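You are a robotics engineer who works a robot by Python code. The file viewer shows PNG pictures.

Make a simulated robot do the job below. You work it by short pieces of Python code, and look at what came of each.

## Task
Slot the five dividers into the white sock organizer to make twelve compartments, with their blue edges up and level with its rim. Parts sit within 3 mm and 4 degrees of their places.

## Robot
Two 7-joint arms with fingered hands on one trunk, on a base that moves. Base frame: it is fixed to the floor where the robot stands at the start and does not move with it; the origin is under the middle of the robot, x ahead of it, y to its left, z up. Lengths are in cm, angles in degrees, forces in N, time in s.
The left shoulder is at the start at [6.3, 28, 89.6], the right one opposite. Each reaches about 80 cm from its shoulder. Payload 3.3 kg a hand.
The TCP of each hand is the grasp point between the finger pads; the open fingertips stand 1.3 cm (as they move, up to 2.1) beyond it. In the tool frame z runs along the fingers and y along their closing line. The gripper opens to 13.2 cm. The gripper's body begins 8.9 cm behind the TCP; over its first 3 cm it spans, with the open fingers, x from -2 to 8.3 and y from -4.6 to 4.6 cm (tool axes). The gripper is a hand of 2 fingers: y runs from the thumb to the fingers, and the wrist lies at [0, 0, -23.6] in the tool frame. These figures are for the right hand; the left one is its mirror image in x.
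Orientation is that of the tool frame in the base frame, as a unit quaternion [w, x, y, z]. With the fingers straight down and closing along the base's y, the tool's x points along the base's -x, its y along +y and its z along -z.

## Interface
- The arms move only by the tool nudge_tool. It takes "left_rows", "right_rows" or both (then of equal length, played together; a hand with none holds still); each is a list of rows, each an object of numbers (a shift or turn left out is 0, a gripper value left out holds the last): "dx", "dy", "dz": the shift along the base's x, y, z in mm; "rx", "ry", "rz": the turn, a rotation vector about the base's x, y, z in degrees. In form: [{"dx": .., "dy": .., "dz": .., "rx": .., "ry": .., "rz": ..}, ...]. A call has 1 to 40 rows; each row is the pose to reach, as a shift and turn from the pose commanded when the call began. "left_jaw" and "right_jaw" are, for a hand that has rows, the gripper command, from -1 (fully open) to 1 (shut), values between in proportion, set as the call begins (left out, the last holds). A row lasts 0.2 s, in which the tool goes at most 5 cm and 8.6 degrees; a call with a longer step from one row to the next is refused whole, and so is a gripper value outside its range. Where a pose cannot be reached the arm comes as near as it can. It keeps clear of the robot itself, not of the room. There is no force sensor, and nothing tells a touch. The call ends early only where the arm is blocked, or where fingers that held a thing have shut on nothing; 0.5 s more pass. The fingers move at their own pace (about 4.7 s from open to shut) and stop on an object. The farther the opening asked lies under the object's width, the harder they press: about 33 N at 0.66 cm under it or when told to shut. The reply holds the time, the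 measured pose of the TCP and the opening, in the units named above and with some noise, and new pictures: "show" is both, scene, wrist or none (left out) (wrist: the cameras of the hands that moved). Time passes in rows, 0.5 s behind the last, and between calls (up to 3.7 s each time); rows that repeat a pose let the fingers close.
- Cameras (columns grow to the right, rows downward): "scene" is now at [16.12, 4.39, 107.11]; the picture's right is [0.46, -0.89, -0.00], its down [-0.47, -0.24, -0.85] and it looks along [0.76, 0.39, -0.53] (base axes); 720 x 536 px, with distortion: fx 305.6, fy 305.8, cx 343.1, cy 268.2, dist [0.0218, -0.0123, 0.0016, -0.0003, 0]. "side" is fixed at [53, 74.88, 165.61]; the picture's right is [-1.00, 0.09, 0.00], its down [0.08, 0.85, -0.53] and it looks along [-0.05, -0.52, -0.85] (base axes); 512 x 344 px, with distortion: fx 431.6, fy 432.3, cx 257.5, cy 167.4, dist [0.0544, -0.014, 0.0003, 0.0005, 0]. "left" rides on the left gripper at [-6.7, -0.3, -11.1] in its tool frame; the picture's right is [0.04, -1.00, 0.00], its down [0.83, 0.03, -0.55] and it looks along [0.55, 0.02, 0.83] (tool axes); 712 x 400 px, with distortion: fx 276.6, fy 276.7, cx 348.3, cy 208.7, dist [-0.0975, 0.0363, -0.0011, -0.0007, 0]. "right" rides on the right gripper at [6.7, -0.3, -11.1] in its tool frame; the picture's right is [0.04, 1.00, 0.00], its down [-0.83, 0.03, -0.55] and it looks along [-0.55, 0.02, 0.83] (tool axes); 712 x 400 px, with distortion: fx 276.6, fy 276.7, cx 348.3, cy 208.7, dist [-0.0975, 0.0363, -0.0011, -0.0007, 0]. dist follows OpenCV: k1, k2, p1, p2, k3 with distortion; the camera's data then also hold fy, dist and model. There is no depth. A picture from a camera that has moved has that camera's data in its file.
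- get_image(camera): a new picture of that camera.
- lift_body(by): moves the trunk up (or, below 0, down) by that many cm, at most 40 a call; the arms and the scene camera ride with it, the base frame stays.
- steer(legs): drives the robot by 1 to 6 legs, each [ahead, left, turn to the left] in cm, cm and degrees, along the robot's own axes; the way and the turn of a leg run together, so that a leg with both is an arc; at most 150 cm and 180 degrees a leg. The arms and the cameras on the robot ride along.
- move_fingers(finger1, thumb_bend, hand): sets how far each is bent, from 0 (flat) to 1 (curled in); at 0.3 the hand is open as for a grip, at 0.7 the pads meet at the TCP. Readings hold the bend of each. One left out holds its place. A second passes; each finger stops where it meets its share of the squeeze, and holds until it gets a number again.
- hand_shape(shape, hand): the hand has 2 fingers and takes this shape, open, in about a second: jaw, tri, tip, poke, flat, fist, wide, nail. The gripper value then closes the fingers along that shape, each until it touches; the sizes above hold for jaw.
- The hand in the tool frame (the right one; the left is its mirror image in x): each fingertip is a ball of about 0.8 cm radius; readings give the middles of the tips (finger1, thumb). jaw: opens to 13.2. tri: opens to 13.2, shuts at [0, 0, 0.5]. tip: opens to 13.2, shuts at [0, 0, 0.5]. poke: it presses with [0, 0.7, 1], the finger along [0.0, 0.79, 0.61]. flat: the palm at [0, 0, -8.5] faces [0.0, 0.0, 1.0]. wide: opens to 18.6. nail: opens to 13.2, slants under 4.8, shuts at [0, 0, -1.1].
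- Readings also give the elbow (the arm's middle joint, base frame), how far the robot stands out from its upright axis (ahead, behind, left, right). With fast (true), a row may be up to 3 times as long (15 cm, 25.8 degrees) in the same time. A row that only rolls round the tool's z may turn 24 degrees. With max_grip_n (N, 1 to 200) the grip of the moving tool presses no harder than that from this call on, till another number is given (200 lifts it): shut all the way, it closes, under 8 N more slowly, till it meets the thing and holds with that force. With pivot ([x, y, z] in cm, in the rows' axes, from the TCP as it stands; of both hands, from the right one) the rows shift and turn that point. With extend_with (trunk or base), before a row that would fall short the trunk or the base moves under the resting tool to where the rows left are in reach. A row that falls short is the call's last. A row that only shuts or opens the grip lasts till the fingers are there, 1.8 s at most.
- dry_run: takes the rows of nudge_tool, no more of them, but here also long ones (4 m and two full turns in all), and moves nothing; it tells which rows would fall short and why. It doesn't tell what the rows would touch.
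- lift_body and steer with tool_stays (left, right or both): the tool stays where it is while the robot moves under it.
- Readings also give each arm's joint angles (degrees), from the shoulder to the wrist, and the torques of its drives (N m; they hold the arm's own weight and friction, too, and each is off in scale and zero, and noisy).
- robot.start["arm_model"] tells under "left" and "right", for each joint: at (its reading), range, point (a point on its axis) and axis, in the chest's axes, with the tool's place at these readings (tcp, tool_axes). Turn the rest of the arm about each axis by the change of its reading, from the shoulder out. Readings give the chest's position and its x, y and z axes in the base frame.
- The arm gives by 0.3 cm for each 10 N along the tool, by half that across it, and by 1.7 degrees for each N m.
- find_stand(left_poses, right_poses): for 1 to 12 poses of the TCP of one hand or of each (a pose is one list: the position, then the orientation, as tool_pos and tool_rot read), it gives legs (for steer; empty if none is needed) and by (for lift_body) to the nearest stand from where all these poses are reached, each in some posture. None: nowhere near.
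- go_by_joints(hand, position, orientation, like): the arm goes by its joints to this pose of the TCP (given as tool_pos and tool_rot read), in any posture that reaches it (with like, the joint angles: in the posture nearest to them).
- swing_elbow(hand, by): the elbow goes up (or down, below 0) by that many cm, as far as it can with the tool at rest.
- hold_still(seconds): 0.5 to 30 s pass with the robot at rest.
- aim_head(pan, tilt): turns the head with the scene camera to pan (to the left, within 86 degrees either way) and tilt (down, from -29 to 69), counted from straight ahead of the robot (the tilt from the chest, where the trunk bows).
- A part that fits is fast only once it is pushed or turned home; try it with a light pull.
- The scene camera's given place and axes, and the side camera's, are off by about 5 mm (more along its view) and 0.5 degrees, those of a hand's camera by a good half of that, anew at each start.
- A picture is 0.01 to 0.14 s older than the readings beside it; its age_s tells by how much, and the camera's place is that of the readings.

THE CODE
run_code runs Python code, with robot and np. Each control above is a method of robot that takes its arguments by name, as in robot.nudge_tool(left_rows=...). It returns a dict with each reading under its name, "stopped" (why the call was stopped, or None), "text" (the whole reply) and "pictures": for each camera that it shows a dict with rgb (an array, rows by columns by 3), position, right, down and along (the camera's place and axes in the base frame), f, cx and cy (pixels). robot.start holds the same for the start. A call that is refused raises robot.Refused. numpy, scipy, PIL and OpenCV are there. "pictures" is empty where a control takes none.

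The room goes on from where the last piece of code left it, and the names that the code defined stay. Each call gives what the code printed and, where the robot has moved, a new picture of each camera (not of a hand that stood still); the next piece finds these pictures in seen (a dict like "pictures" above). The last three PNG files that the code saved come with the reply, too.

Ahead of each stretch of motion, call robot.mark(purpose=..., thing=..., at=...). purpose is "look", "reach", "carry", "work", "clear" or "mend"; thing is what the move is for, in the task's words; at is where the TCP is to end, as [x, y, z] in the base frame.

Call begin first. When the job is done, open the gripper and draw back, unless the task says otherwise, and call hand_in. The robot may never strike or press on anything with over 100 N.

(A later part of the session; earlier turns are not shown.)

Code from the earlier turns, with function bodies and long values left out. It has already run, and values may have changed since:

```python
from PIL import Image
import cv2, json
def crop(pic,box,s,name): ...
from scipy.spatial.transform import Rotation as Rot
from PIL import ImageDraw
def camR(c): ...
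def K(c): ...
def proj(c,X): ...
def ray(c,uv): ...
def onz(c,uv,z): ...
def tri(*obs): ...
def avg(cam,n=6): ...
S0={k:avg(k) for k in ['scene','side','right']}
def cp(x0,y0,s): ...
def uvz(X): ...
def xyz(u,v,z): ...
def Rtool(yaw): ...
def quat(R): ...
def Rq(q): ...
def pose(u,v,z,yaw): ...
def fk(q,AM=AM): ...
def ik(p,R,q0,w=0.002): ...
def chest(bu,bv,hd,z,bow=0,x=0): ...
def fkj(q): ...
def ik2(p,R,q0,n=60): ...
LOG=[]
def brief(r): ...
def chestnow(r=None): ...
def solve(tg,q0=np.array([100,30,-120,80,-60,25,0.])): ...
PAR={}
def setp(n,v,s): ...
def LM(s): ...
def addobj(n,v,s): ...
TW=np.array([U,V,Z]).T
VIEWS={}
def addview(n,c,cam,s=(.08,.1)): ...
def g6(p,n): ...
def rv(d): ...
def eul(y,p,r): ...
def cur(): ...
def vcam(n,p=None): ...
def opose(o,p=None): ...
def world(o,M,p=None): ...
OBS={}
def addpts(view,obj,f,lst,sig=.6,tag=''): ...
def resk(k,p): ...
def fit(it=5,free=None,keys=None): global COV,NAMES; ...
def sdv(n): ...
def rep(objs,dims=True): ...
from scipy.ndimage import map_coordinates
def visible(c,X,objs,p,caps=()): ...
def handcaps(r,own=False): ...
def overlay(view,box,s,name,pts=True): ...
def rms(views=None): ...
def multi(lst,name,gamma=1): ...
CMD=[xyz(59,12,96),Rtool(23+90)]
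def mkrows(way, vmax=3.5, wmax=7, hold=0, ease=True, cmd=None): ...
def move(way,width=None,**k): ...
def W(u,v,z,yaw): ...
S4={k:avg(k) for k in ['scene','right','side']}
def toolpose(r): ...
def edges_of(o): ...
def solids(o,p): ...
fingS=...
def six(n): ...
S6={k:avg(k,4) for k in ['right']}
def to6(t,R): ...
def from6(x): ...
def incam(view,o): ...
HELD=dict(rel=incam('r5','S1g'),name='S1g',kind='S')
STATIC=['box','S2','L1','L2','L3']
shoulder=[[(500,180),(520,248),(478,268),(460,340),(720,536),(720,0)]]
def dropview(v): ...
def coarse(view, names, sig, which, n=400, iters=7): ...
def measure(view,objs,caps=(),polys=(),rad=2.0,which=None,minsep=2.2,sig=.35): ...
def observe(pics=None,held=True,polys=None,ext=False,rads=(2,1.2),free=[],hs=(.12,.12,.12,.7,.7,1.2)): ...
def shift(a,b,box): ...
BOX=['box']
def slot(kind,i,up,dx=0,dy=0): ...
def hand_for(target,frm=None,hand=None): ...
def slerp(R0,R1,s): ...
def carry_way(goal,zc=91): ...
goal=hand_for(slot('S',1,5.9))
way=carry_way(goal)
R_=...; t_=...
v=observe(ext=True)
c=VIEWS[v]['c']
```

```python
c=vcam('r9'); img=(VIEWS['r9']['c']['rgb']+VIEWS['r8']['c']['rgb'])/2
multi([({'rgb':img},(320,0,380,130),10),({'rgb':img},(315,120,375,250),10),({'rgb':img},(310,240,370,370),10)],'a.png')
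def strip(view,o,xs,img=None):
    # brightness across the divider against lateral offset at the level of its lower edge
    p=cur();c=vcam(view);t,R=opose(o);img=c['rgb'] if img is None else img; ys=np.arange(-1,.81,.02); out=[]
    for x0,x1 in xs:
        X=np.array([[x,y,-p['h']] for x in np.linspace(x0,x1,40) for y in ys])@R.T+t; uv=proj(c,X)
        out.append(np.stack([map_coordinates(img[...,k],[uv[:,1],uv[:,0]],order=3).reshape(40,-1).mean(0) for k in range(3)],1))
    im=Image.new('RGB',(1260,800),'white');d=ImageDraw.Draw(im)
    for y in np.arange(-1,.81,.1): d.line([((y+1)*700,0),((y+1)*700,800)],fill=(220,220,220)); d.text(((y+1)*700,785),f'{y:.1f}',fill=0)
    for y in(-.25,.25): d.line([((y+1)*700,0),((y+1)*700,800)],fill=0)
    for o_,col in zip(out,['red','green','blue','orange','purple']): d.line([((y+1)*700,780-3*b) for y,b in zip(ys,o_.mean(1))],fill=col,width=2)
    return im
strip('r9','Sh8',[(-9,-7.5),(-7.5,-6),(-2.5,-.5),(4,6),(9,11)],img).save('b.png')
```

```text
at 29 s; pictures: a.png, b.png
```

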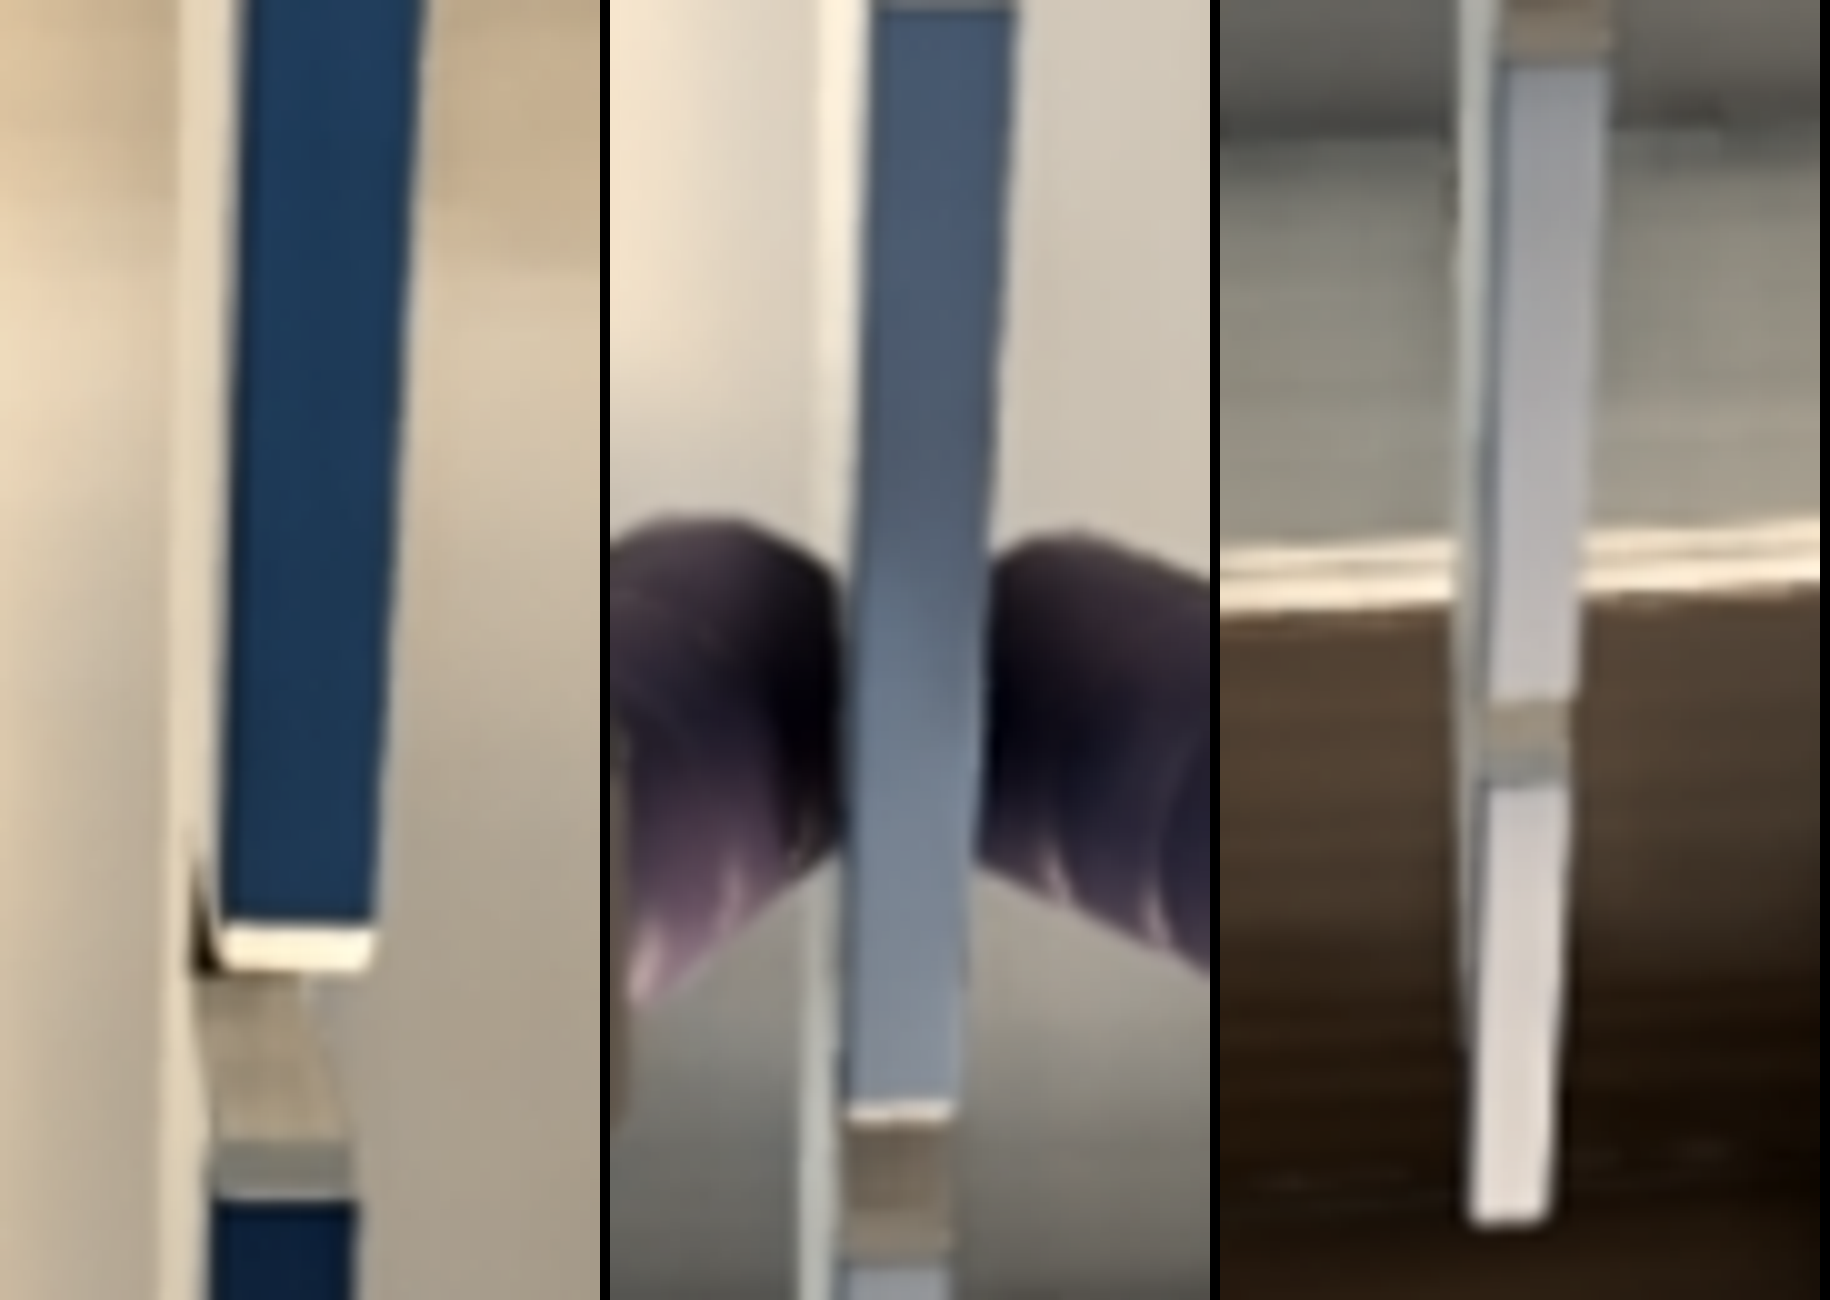

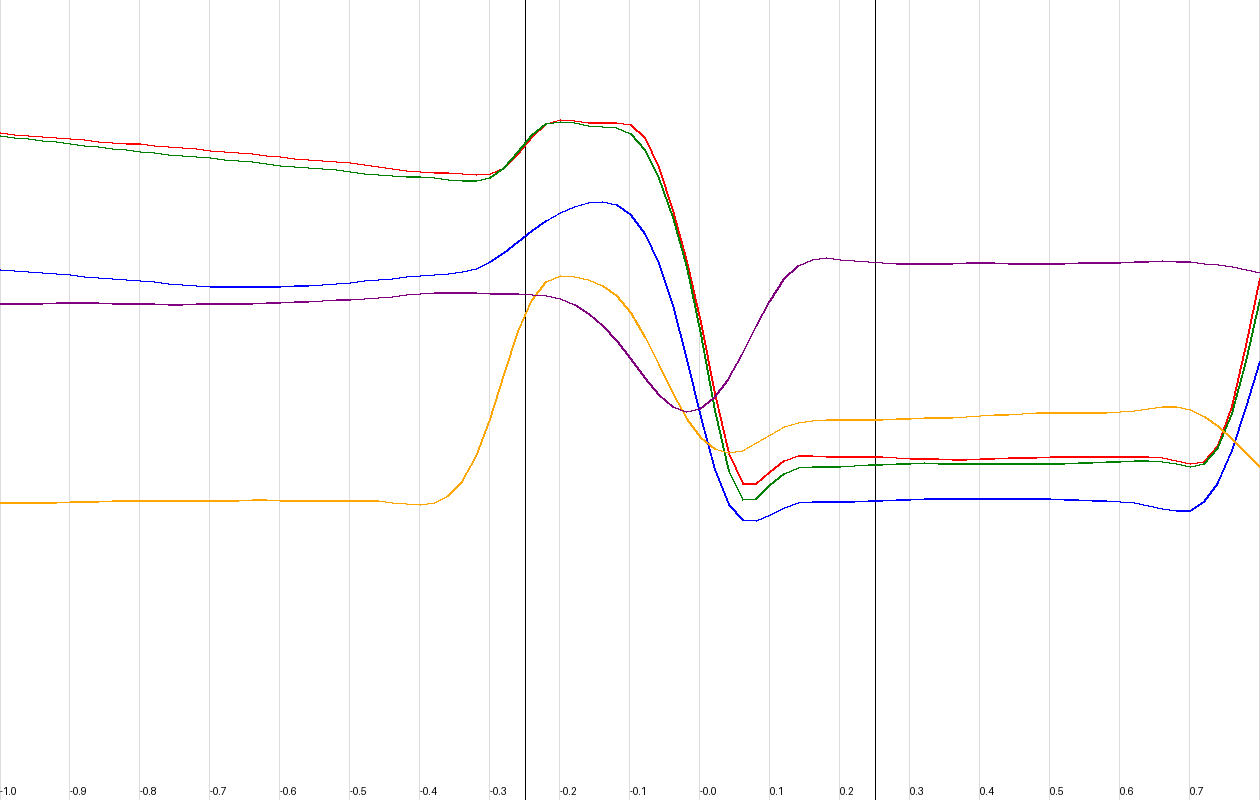

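```python
for w in ['r9','sc9','side9']: dropview(w)
HELD.update(rel=incam('r8','Sh8'),name='Sh8')
def err(kind,i,o=None):
    p=cur();t0,R0=slot(kind,i,0);t,R=opose(o or HELD['name']);l=p['Ls'] if kind=='S' else p['Ll']
    X=(np.array([[-l,0,-p['h']],[l,0,-p['h']],[-l,0,0],[l,0,0]])@R.T+t-t0)@R0-[[-l,0,0],[l,0,0]]*2
    print('mm (along,across,above rim) bottom -,+:',X[0]*10,X[1]*10,' top -,+:',X[2]*10,X[3]*10,'ypr',Rot.from_matrix(R0.T@R).as_euler('ZYX',degrees=True))
err('S',1)
r=move([hand_for(slot('S',1,5.2))],vmax=.45,hold=1)
v=observe(ext=True,hs=(.03,.03,.03,.2,.2,.3)); err('S',1)
XS=[(-9,-7.5),(-7.5,-6),(-2.5,-.5),(4,6),(9,11)]
strip(v,HELD['name'],XS).save('b.png')
```

```text
mm (along,across,above rim) bottom -,+: [-0.76 -1.88  7.93] [-0.76 -2.27  9.18]  top -,+: [-1.02 -2.85 57.74] [-1.02 -3.25 58.99] ypr [-0.09 -0.3   1.12]
t 29.3 stop None uvz [62.15 29.07 88.03] yaw-23,p,r [-0.65 -1.34  3.83] w 0.08 q [84.7, 21.8, -102.5, 75.4, -70.5, -2.7, 86.1] tq [14.49, 0.37, 5.01, 0.08, 0.19, -0.11, 0.01]
  rows 3 cmd [62.   29.08 88.15] meas-cmd [ 0.15 -0.01 -0.12] tips [[0.1, 0.77, 0.55], [0.05, -0.74, 0.46]] chest [2.89, 26.56, 127.76]
coarse [0.61 0.81]
coarse [0.73 0.75]
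Sh10 [63.57 29.02 89.32 -0.54  0.37 -0.1 ] +- [0.01 0.   0.01 0.02 0.08 0.07]
in hand [1.38 0.11 1.27] [ 0.01  1.81 -3.8 ]
vr10 [-0.04  0.03  0.05  0.09  0.11  0.07]
vsc10 [ 0.06 -0.01  0.    0.04  0.03 -0.01]
vside10 [-0.  0. -0.  0.  0.  0.]
{('r10', 'box'): (1071, 0.29), ('r10', 'L3'): (134, 0.17), ('sc10', 'box'): (545, 0.16), ('sc10', 'S2'): (50, 0.15), ('sc10', 'L1'): (24, 0.15), ('sc10', 'L2'): (53, 0.15), ('sc10', 'L3'): (63, 0.15), ('side10', 'box'): (393, 0.15), ('side10', 'S2'): (42, 0.15), ('side10', 'L1'): (51, 0.15), ('side10', 'L2'): (25, 0.3), ('side10', 'L3'): (61, 0.15), ('r10', 'Sh10'): (400, 0.17), ('sc10', 'Sh10'): (33, 0.3), ('side10', 'Sh10'): (102, 0.22)}
mm (along,across,above rim) bottom -,+: [0.09 0.72 3.15] [0.09 0.43 1.65]  top -,+: [ 0.41  0.82 52.97] [ 0.4   0.53 51.47] ypr [-0.07  0.36 -0.12]
at 29 s; pictures: scene, right, side, b.png
```

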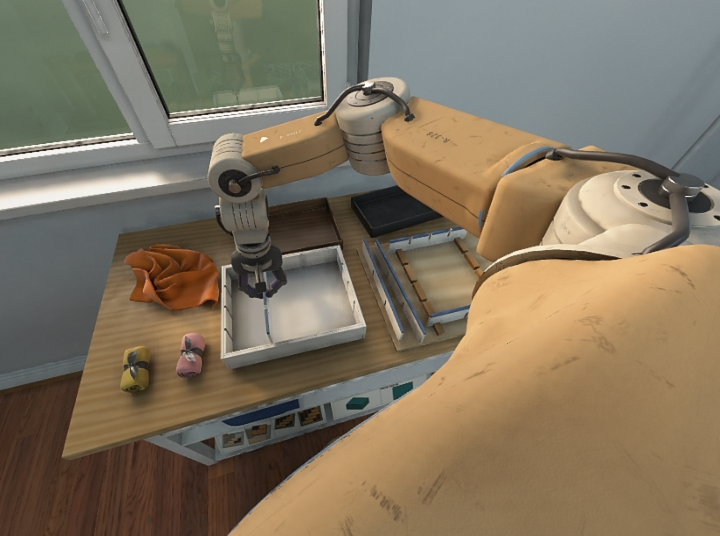

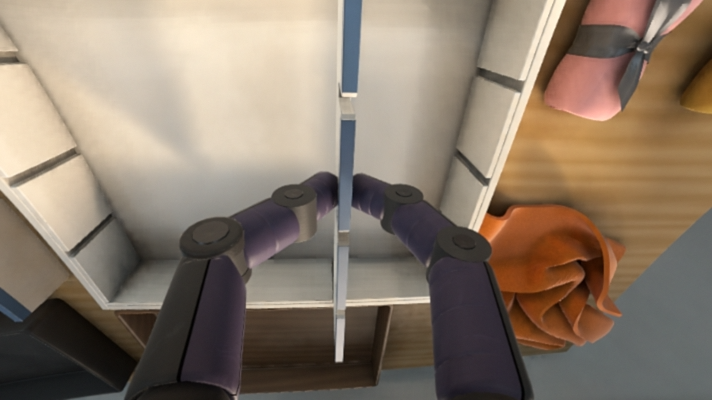

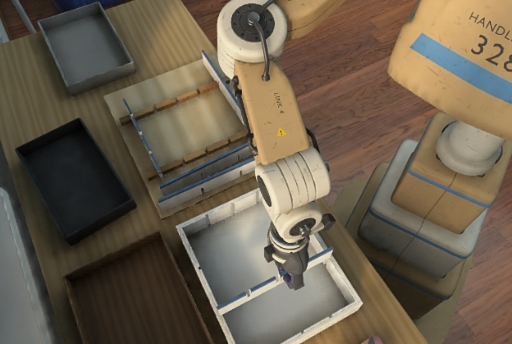

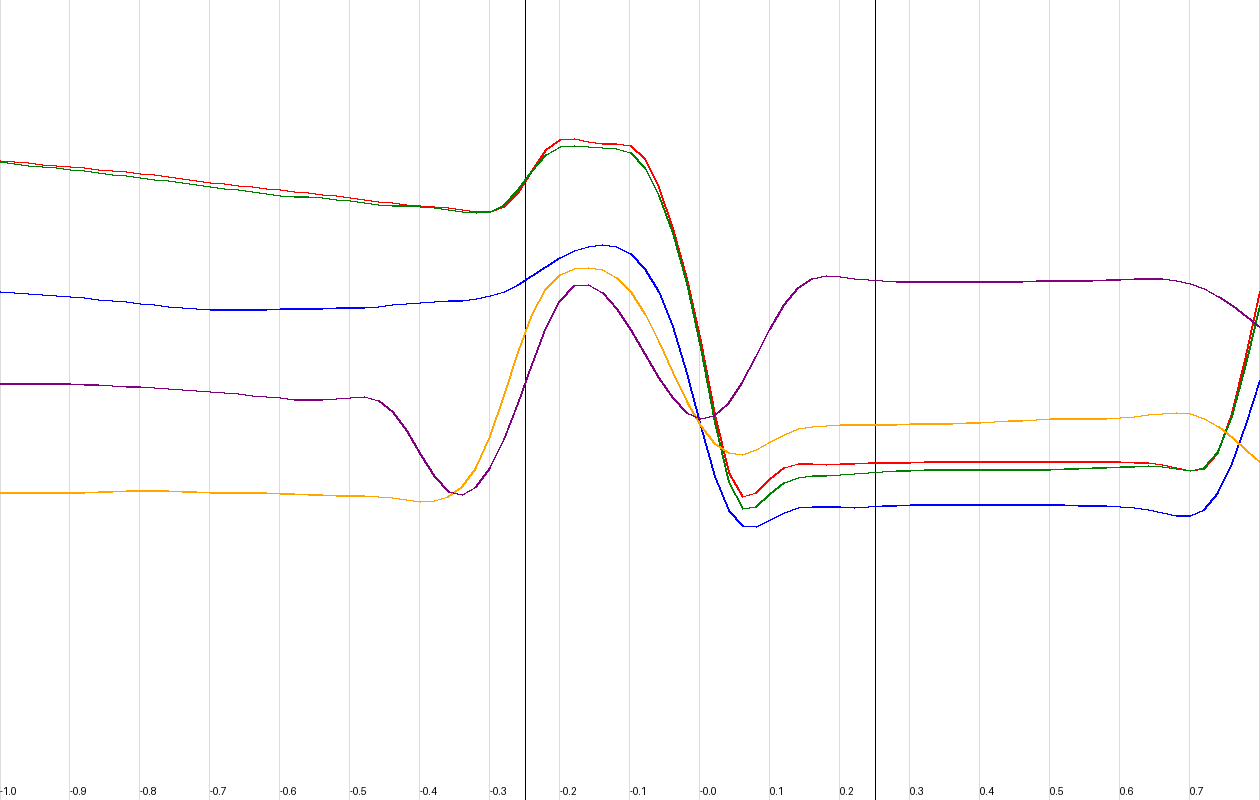

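```python
g1=hand_for(slot('S',1,5.1,dy=-.015)); g2=hand_for(slot('S',1,4.45,dy=-.015))
r=move([g1,g2],vmax=.2)
v=observe(ext=True,hs=(.05,.05,.1,.3,.7,.4)); err('S',1)
strip(v,HELD['name'],XS).save('b.png')
def extcrop(v,name='c.png'): multi([(VIEWS['sc'+v[1:]]['c'],(215,235,375,375),6),(VIEWS['side'+v[1:]]['c'],(170,170,370,344),5)],name)
extcrop(v)
```

```text
t 30.9 stop None uvz [61.9  28.96 87.28] yaw-23,p,r [-0.54 -1.37  3.94] w 0.08 q [83.7, 21.8, -102.7, 75.0, -69.7, -3.4, 85.8] tq [14.37, -0.09, 4.77, 0.06, 0.19, -0.15, -0.03]
  rows 7 cmd [61.96 29.   87.37] meas-cmd [-0.07 -0.04 -0.09] tips [[0.1, 0.77, 0.55], [0.05, -0.74, 0.46]] chest [2.9, 26.52, 127.76]
coarse [0.54 0.84]
coarse [0.74 0.76]
Sh11 [63.46 28.93 88.58 -0.52 -0.46 -0.01] +- [0.01 0.   0.01 0.02 0.08 0.07]
in hand [1.66 0.22 1.36] [-0.04  0.96 -3.98]
vr11 [-0.15 -0.12  0.04  0.05 -0.03 -0.02]
vsc11 [ 0.05  0.01  0.01  0.03  0.02 -0.01]
vside11 [-0.  0. -0.  0.  0.  0.]
{('r11', 'box'): (1061, 0.28), ('r11', 'L3'): (99, 0.44), ('sc11', 'box'): (551, 0.16), ('sc11', 'S2'): (48, 0.15), ('sc11', 'L1'): (23, 0.15), ('sc11', 'L2'): (52, 0.15), ('sc11', 'L3'): (62, 0.15), ('side11', 'box'): (394, 0.15), ('side11', 'S2'): (42, 0.15), ('side11', 'L1'): (51, 0.15), ('side11', 'L2'): (25, 0.3), ('side11', 'L3'): (60, 0.15), ('r11', 'Sh11'): (425, 0.16), ('sc11', 'Sh11'): (25, 0.44), ('side11', 'Sh11'): (101, 0.15)}
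mm (along,across,above rim) bottom -,+: [-0.29 -0.09 -5.98] [-0.29 -0.28 -4.06]  top -,+: [-0.69 -0.07 43.84] [-0.7  -0.27 45.76] ypr [-0.05 -0.46 -0.02]
at 31 s; pictures: scene, right, side, b.png, c.png
```

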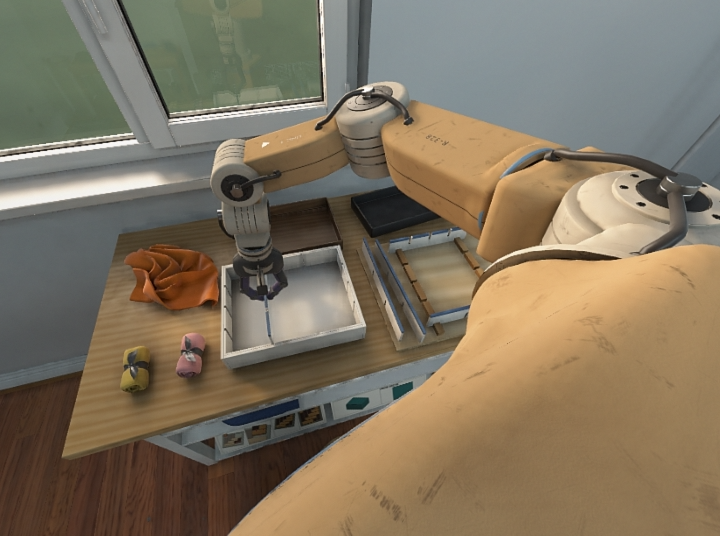

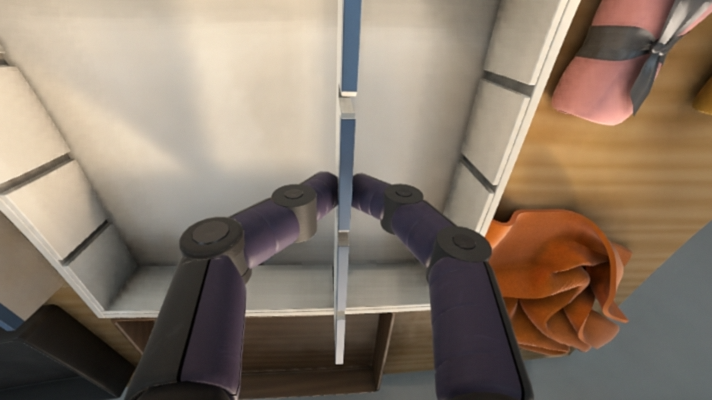

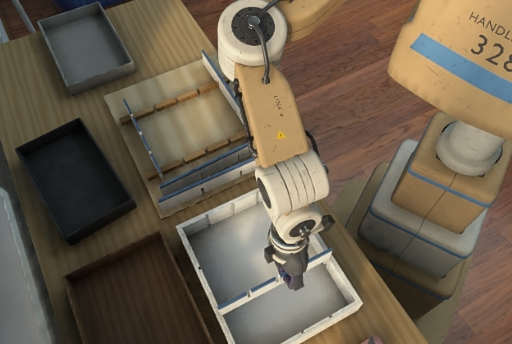

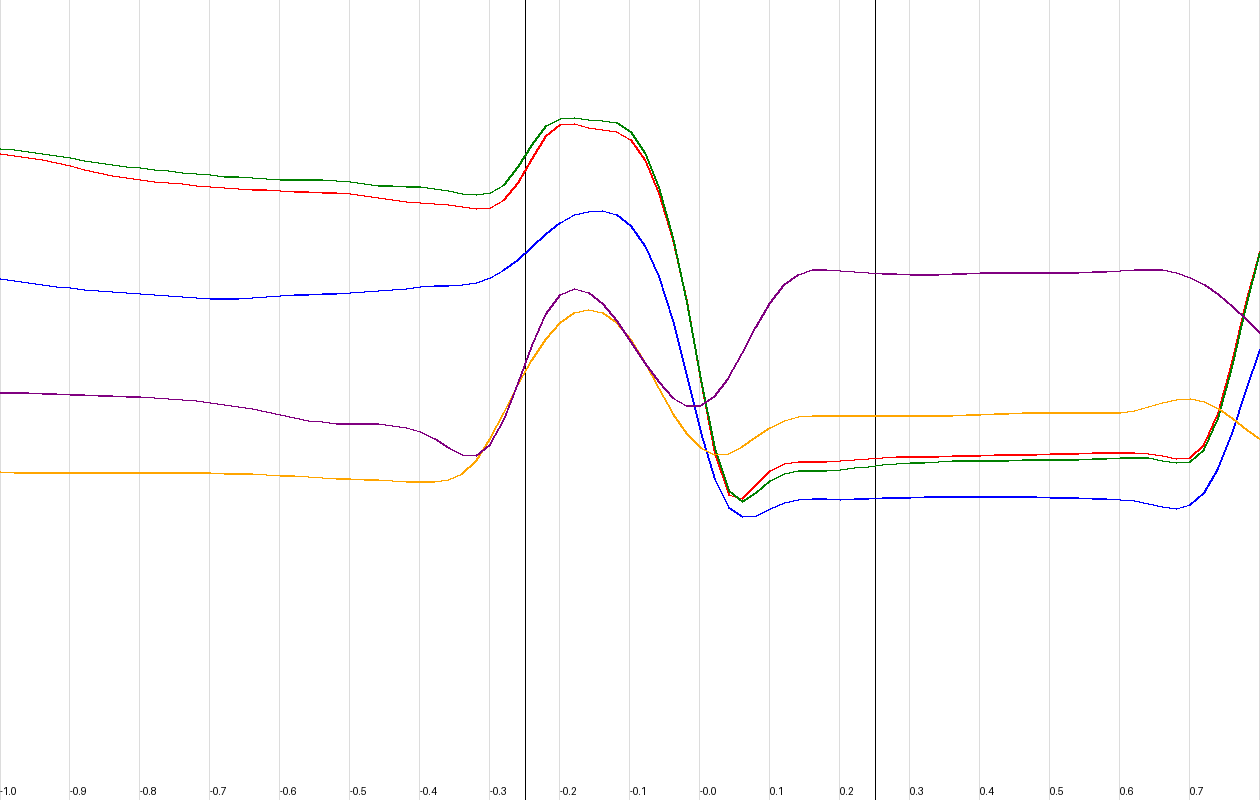

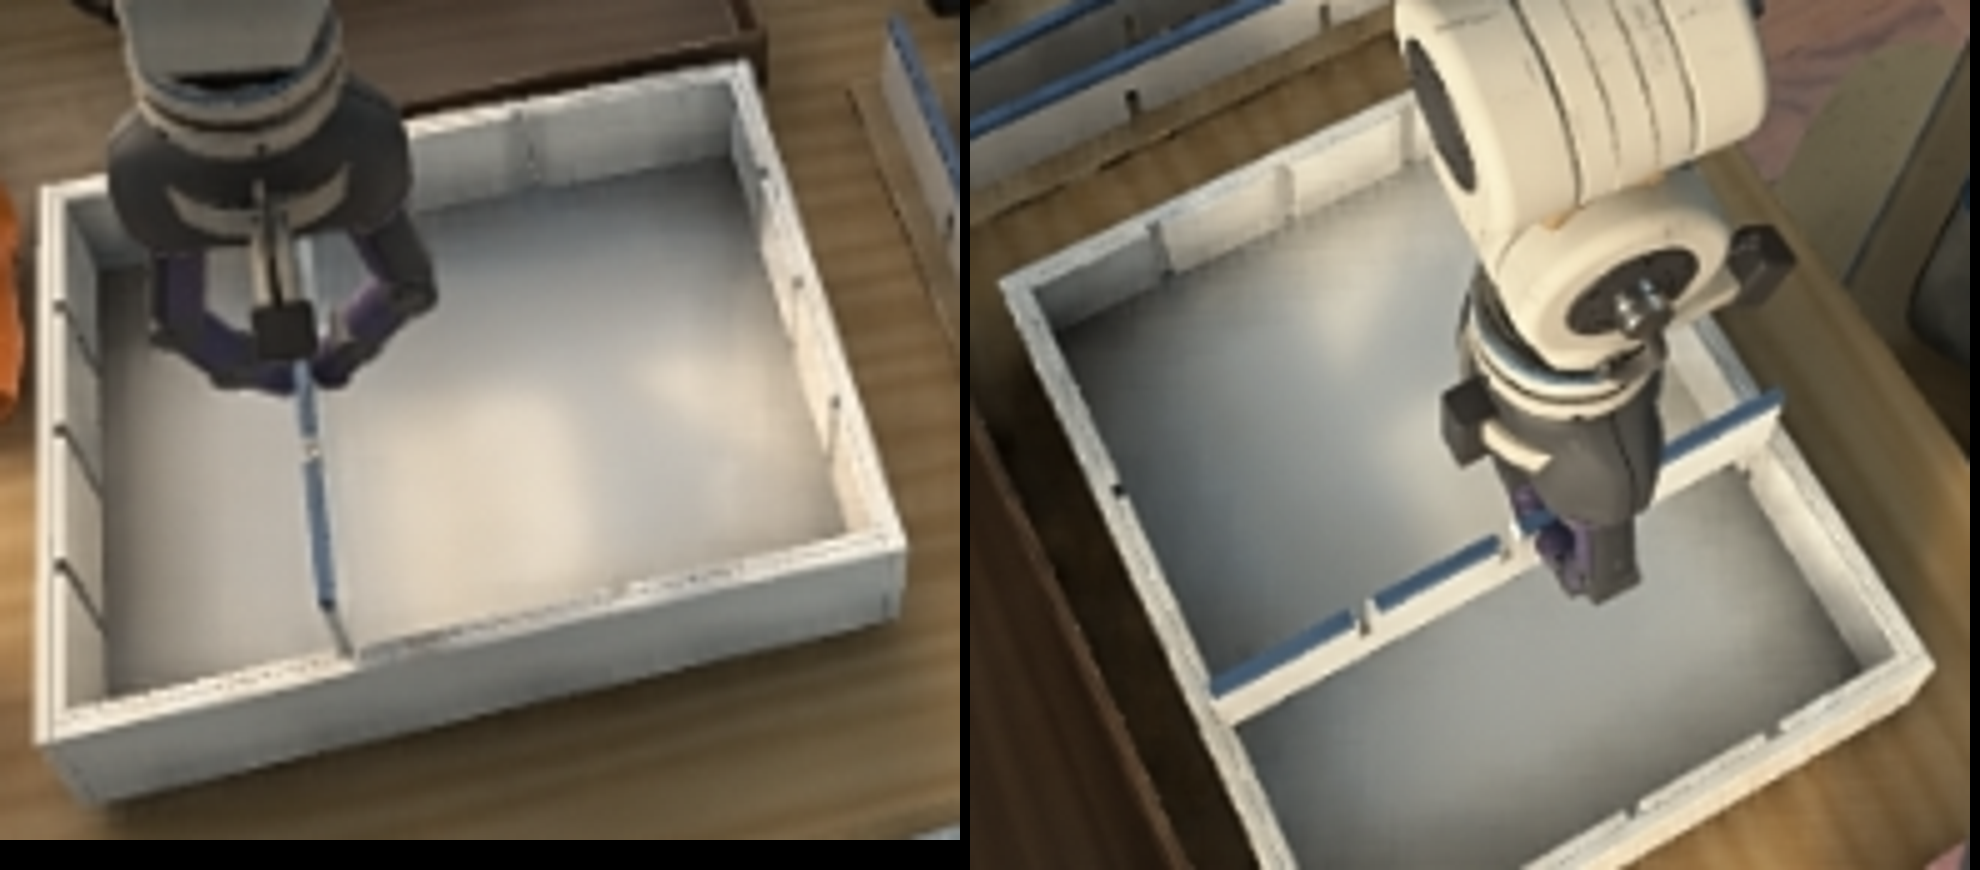

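```python
robot.mark(purpose='work',thing='first short divider',at=hand_for(slot('S',1,0))[0].tolist())
def down(dz,du=0,dv=0): return (CMD[0]+xyz(du,dv,-dz),CMD[1])
r=move([down(1.6,.03,.0)],vmax=.4)
v=observe(ext=True,hs=(.05,.05,.1,.3,.7,.4)); err('S',1)
```

```text
t 32.6 stop None uvz [61.79 29.1  86.09] yaw-23,p,r [-0.54 -1.48  3.91] w 0.15 q [82.1, 20.8, -103.3, 72.5, -68.1, -3.7, 84.2] tq [12.64, 0.86, 2.97, -1.71, 0.52, -1.04, -0.06]
  rows 7 cmd [61.99 29.   85.77] meas-cmd [-0.2   0.1   0.32] tips [[0.02, 0.82, 0.41], [0.05, -0.74, 0.46]] chest [2.67, 26.48, 127.7]
coarse [0.64 0.85]
coarse [0.7  0.72]
Sh12 [63.35 28.99 87.32 -0.55 -5.8  -0.77] +- [0.01 0.   0.02 0.03 0.26 0.06]
in hand [1.58 0.12 1.22] [ 0.2  -4.3  -4.66]
vr12 [-0.14 -0.01  0.03  0.   -0.02  0.1 ]
vsc12 [ 0.14  0.12  0.04 -0.02  0.09  0.08]
vside12 [ 0. -0.  0. -0. -0.  0.]
{('r12', 'box'): (1084, 0.29), ('r12', 'L3'): (37, 0.12), ('sc12', 'box'): (549, 0.19), ('sc12', 'S2'): (47, 0.29), ('sc12', 'L1'): (22, 0.15), ('sc12', 'L2'): (42, 0.28), ('sc12', 'L3'): (61, 0.16), ('side12', 'box'): (392, 0.44), ('side12', 'S2'): (42, 0.15), ('side12', 'L1'): (51, 0.15), ('side12', 'L2'): (25, 0.3), ('side12', 'L3'): (61, 0.15), ('r12', 'Sh12'): (400, 0.23), ('sc12', 'Sh12'): (29, 0.3), ('side12', 'Sh12'): (89, 0.22)}
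mm (along,across,above rim) bottom -,+: [  3.86  -0.12 -29.36] [ 2.64 -0.44 -5.46]  top -,+: [-1.18  0.57 20.2 ] [-2.39  0.25 44.11] ypr [-0.08 -5.81 -0.78]
at 33 s; pictures: scene, right, side
```

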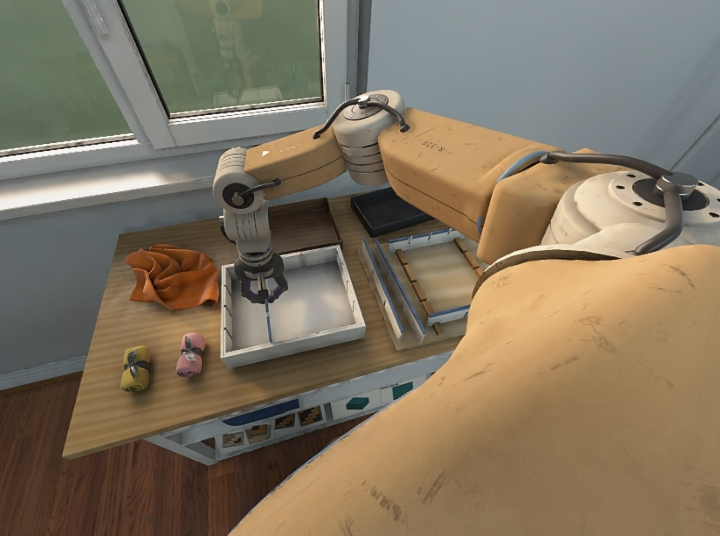

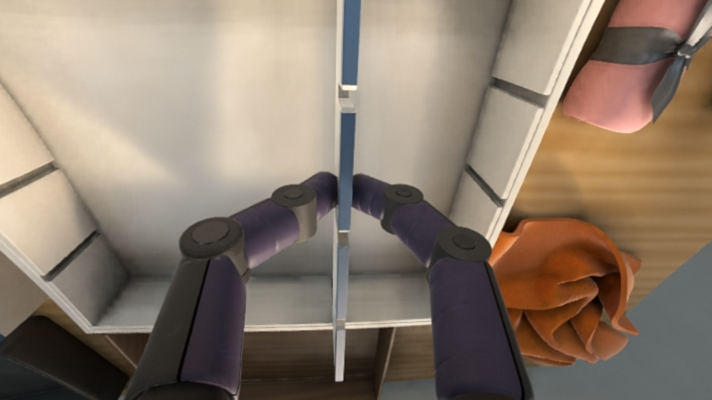

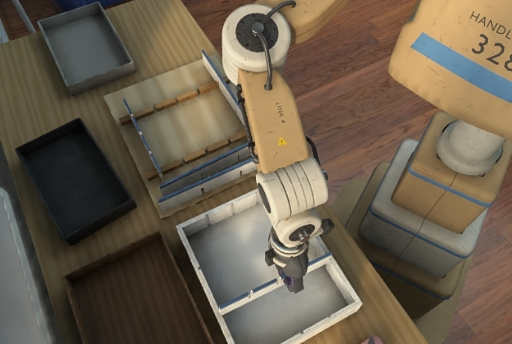

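```python
def force(r,r0,full=False):
    q=np.array(r['right_joint angles']);_,_,J,_=fkj(q);cR=np.array(r['chest axes']).T
    Jv=TW.T@cR@J[:3]*180/np.pi/100; d=np.array(r['right_joint torques'])-np.array(r0['right_joint torques'])
    w=1/np.array([.7,.7,.4,.3,.1,.1,.03]); F=np.linalg.lstsq(-Jv.T*w[:,None],d*w,rcond=None)[0]; return F
print('force on hand (u,v,z)',force(LOG[-1],LOG[-3]),force(LOG[-2],LOG[-3]))
print(shift(S0['side'],VIEWS['side12']['c'],(172,215,205,280)),shift(S0['side'],VIEWS['side12']['c'],(320,285,368,335)))
addobj('boxB',g6(cur(),'box'),[1,1,.3,2,1,1])
for w in ['side12','sc12']: dropview(w)
for rad in(1.5,1):
    measure('side12',['boxB','Sh12'],rad=rad,which=['boxB'],caps=handcaps(LOG[-1])); fit(3,six('boxB'))
rep(['box','boxB'],False)
extcrop(v); crop(VIEWS[v]['c'],(290,230,400,390),8,'a.png')
```

```text
force on hand (u,v,z) [-4.56 -1.27  9.59] [-0.14 -0.07  0.76]
(0.99, array([-0.31,  0.14], dtype=float32)) (0.96, array([-0.41,  0.51], dtype=float32))
box [63.49 24.13 84.1  -0.47  0.01  0.01] +- [0 0 0 0 0 0]
boxB [63.57 24.14 84.13 -0.63 -0.1   0.19] +- [0.01 0.01 0.04 0.05 0.24 0.15]
at 33 s; pictures: c.png, a.png
```

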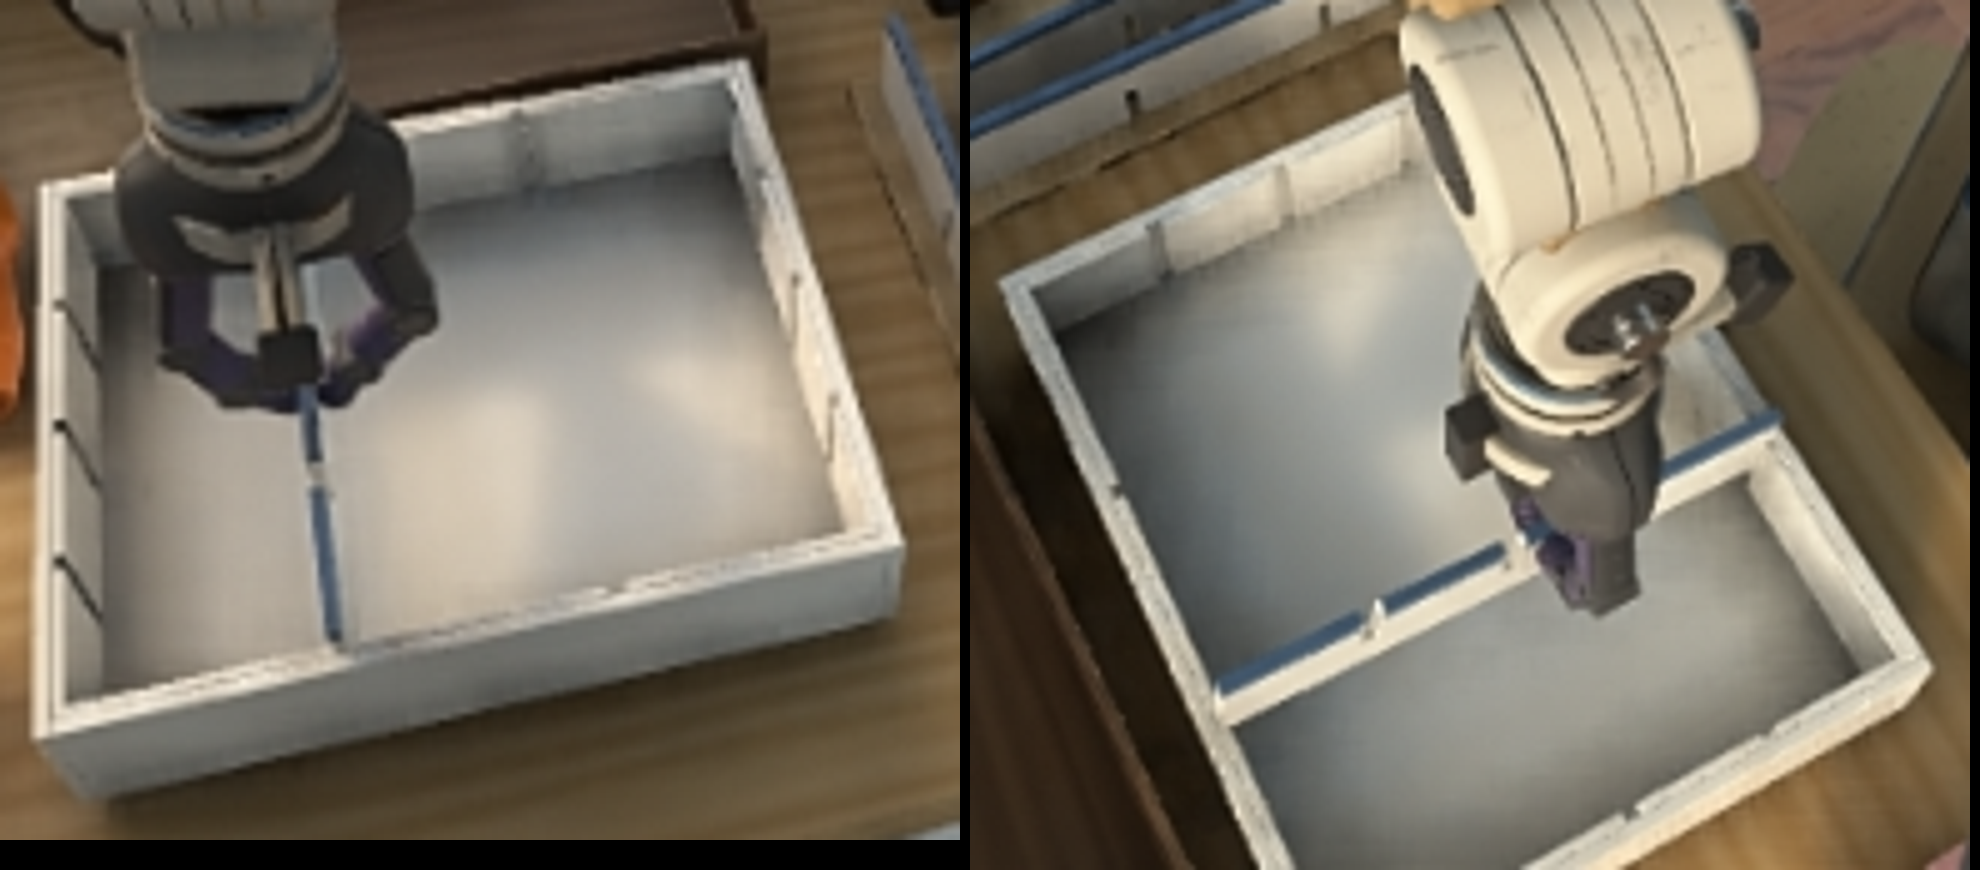

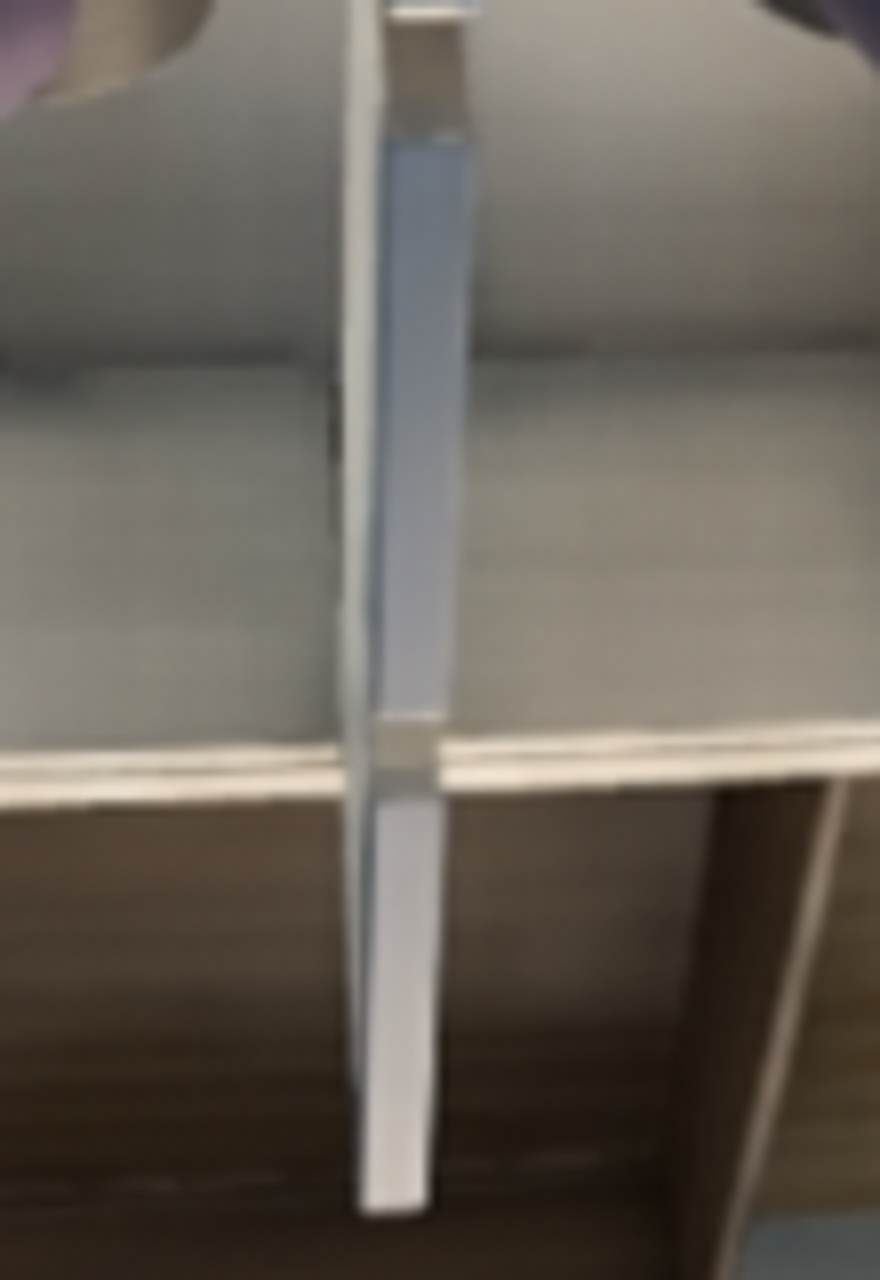

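```python
addobj('boxB',g6(cur(),'box')+[.08,.01,0,-.16,0,0],[1,1,.01,2,.01,.01]); BOX[0]='boxB'; STATIC[0]='boxB'
for w in ['side12','sc12','r12']: dropview(w)
addobj('Sh12',g6(cur(),'Sh12'),[1,1,1,5,10,5])
vs={'r12':dict(polys=fingS),'sc12':dict(polys=shoulder,caps=handcaps(LOG[-1])),'side12':dict(caps=handcaps(LOG[-1]))}
for rad in(2.5,1.5,1.2):
    for w,a in vs.items(): measure(w,STATIC+['Sh12'],rad=rad,**a)
    fit(4,six('boxB')+six('Sh12')+six('vr12')+six('vsc12'),[k for k in OBS if k[0] in vs]); err('S',1)
rep(['boxB','Sh12','vr12'],False); rms(list(vs))
overlay('r12',(290,60,400,390),5,'a.png');overlay('sc12',(245,290,305,360),14,'b.png');overlay('side12',(205,235,345,320),12,'c.png')
```

```text
mm (along,across,above rim) bottom -,+: [  4.1   -0.24 -29.74] [ 2.78 -0.6  -4.83]  top -,+: [-1.15  0.46 19.8 ] [-2.47  0.09 44.71] ypr [-0.09 -6.05 -0.79]
mm (along,across,above rim) bottom -,+: [  4.12  -0.21 -29.7 ] [ 2.81 -0.63 -4.85]  top -,+: [-1.12  0.49 19.84] [-2.43  0.07 44.69] ypr [-0.1  -6.03 -0.8 ]
mm (along,across,above rim) bottom -,+: [  4.11  -0.22 -29.67] [ 2.81 -0.65 -4.86]  top -,+: [-1.12  0.48 19.87] [-2.42  0.05 44.68] ypr [-0.1  -6.03 -0.79]
boxB [63.56 24.14 84.1  -0.61  0.01  0.01] +- [0.01 0.01 0.01 0.02 0.01 0.01]
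Sh12 [63.44 28.99 87.33 -0.72 -6.02 -0.78] +- [0.01 0.01 0.02 0.03 0.09 0.07]
vr12 [-0.13  0.06  0.07 -0.01  0.03 -0.02] +- [0.01 0.01 0.01 0.03 0.02 0.02]
{('r12', 'boxB'): (1079, 0.3), ('r12', 'L3'): (37, 0.14), ('r12', 'Sh12'): (424, 0.28), ('sc12', 'boxB'): (551, 0.16), ('sc12', 'S2'): (47, 0.18), ('sc12', 'L1'): (23, 0.14), ('sc12', 'L2'): (43, 0.15), ('sc12', 'L3'): (61, 0.15), ('sc12', 'Sh12'): (29, 0.28), ('side12', 'boxB'): (395, 0.15), ('side12', 'S2'): (42, 0.15), ('side12', 'L1'): (51, 0.15), ('side12', 'L2'): (25, 0.3), ('side12', 'L3'): (61, 0.15), ('side12', 'Sh12'): (102, 0.15)}
at 33 s; pictures: a.png, b.png, c.png
```

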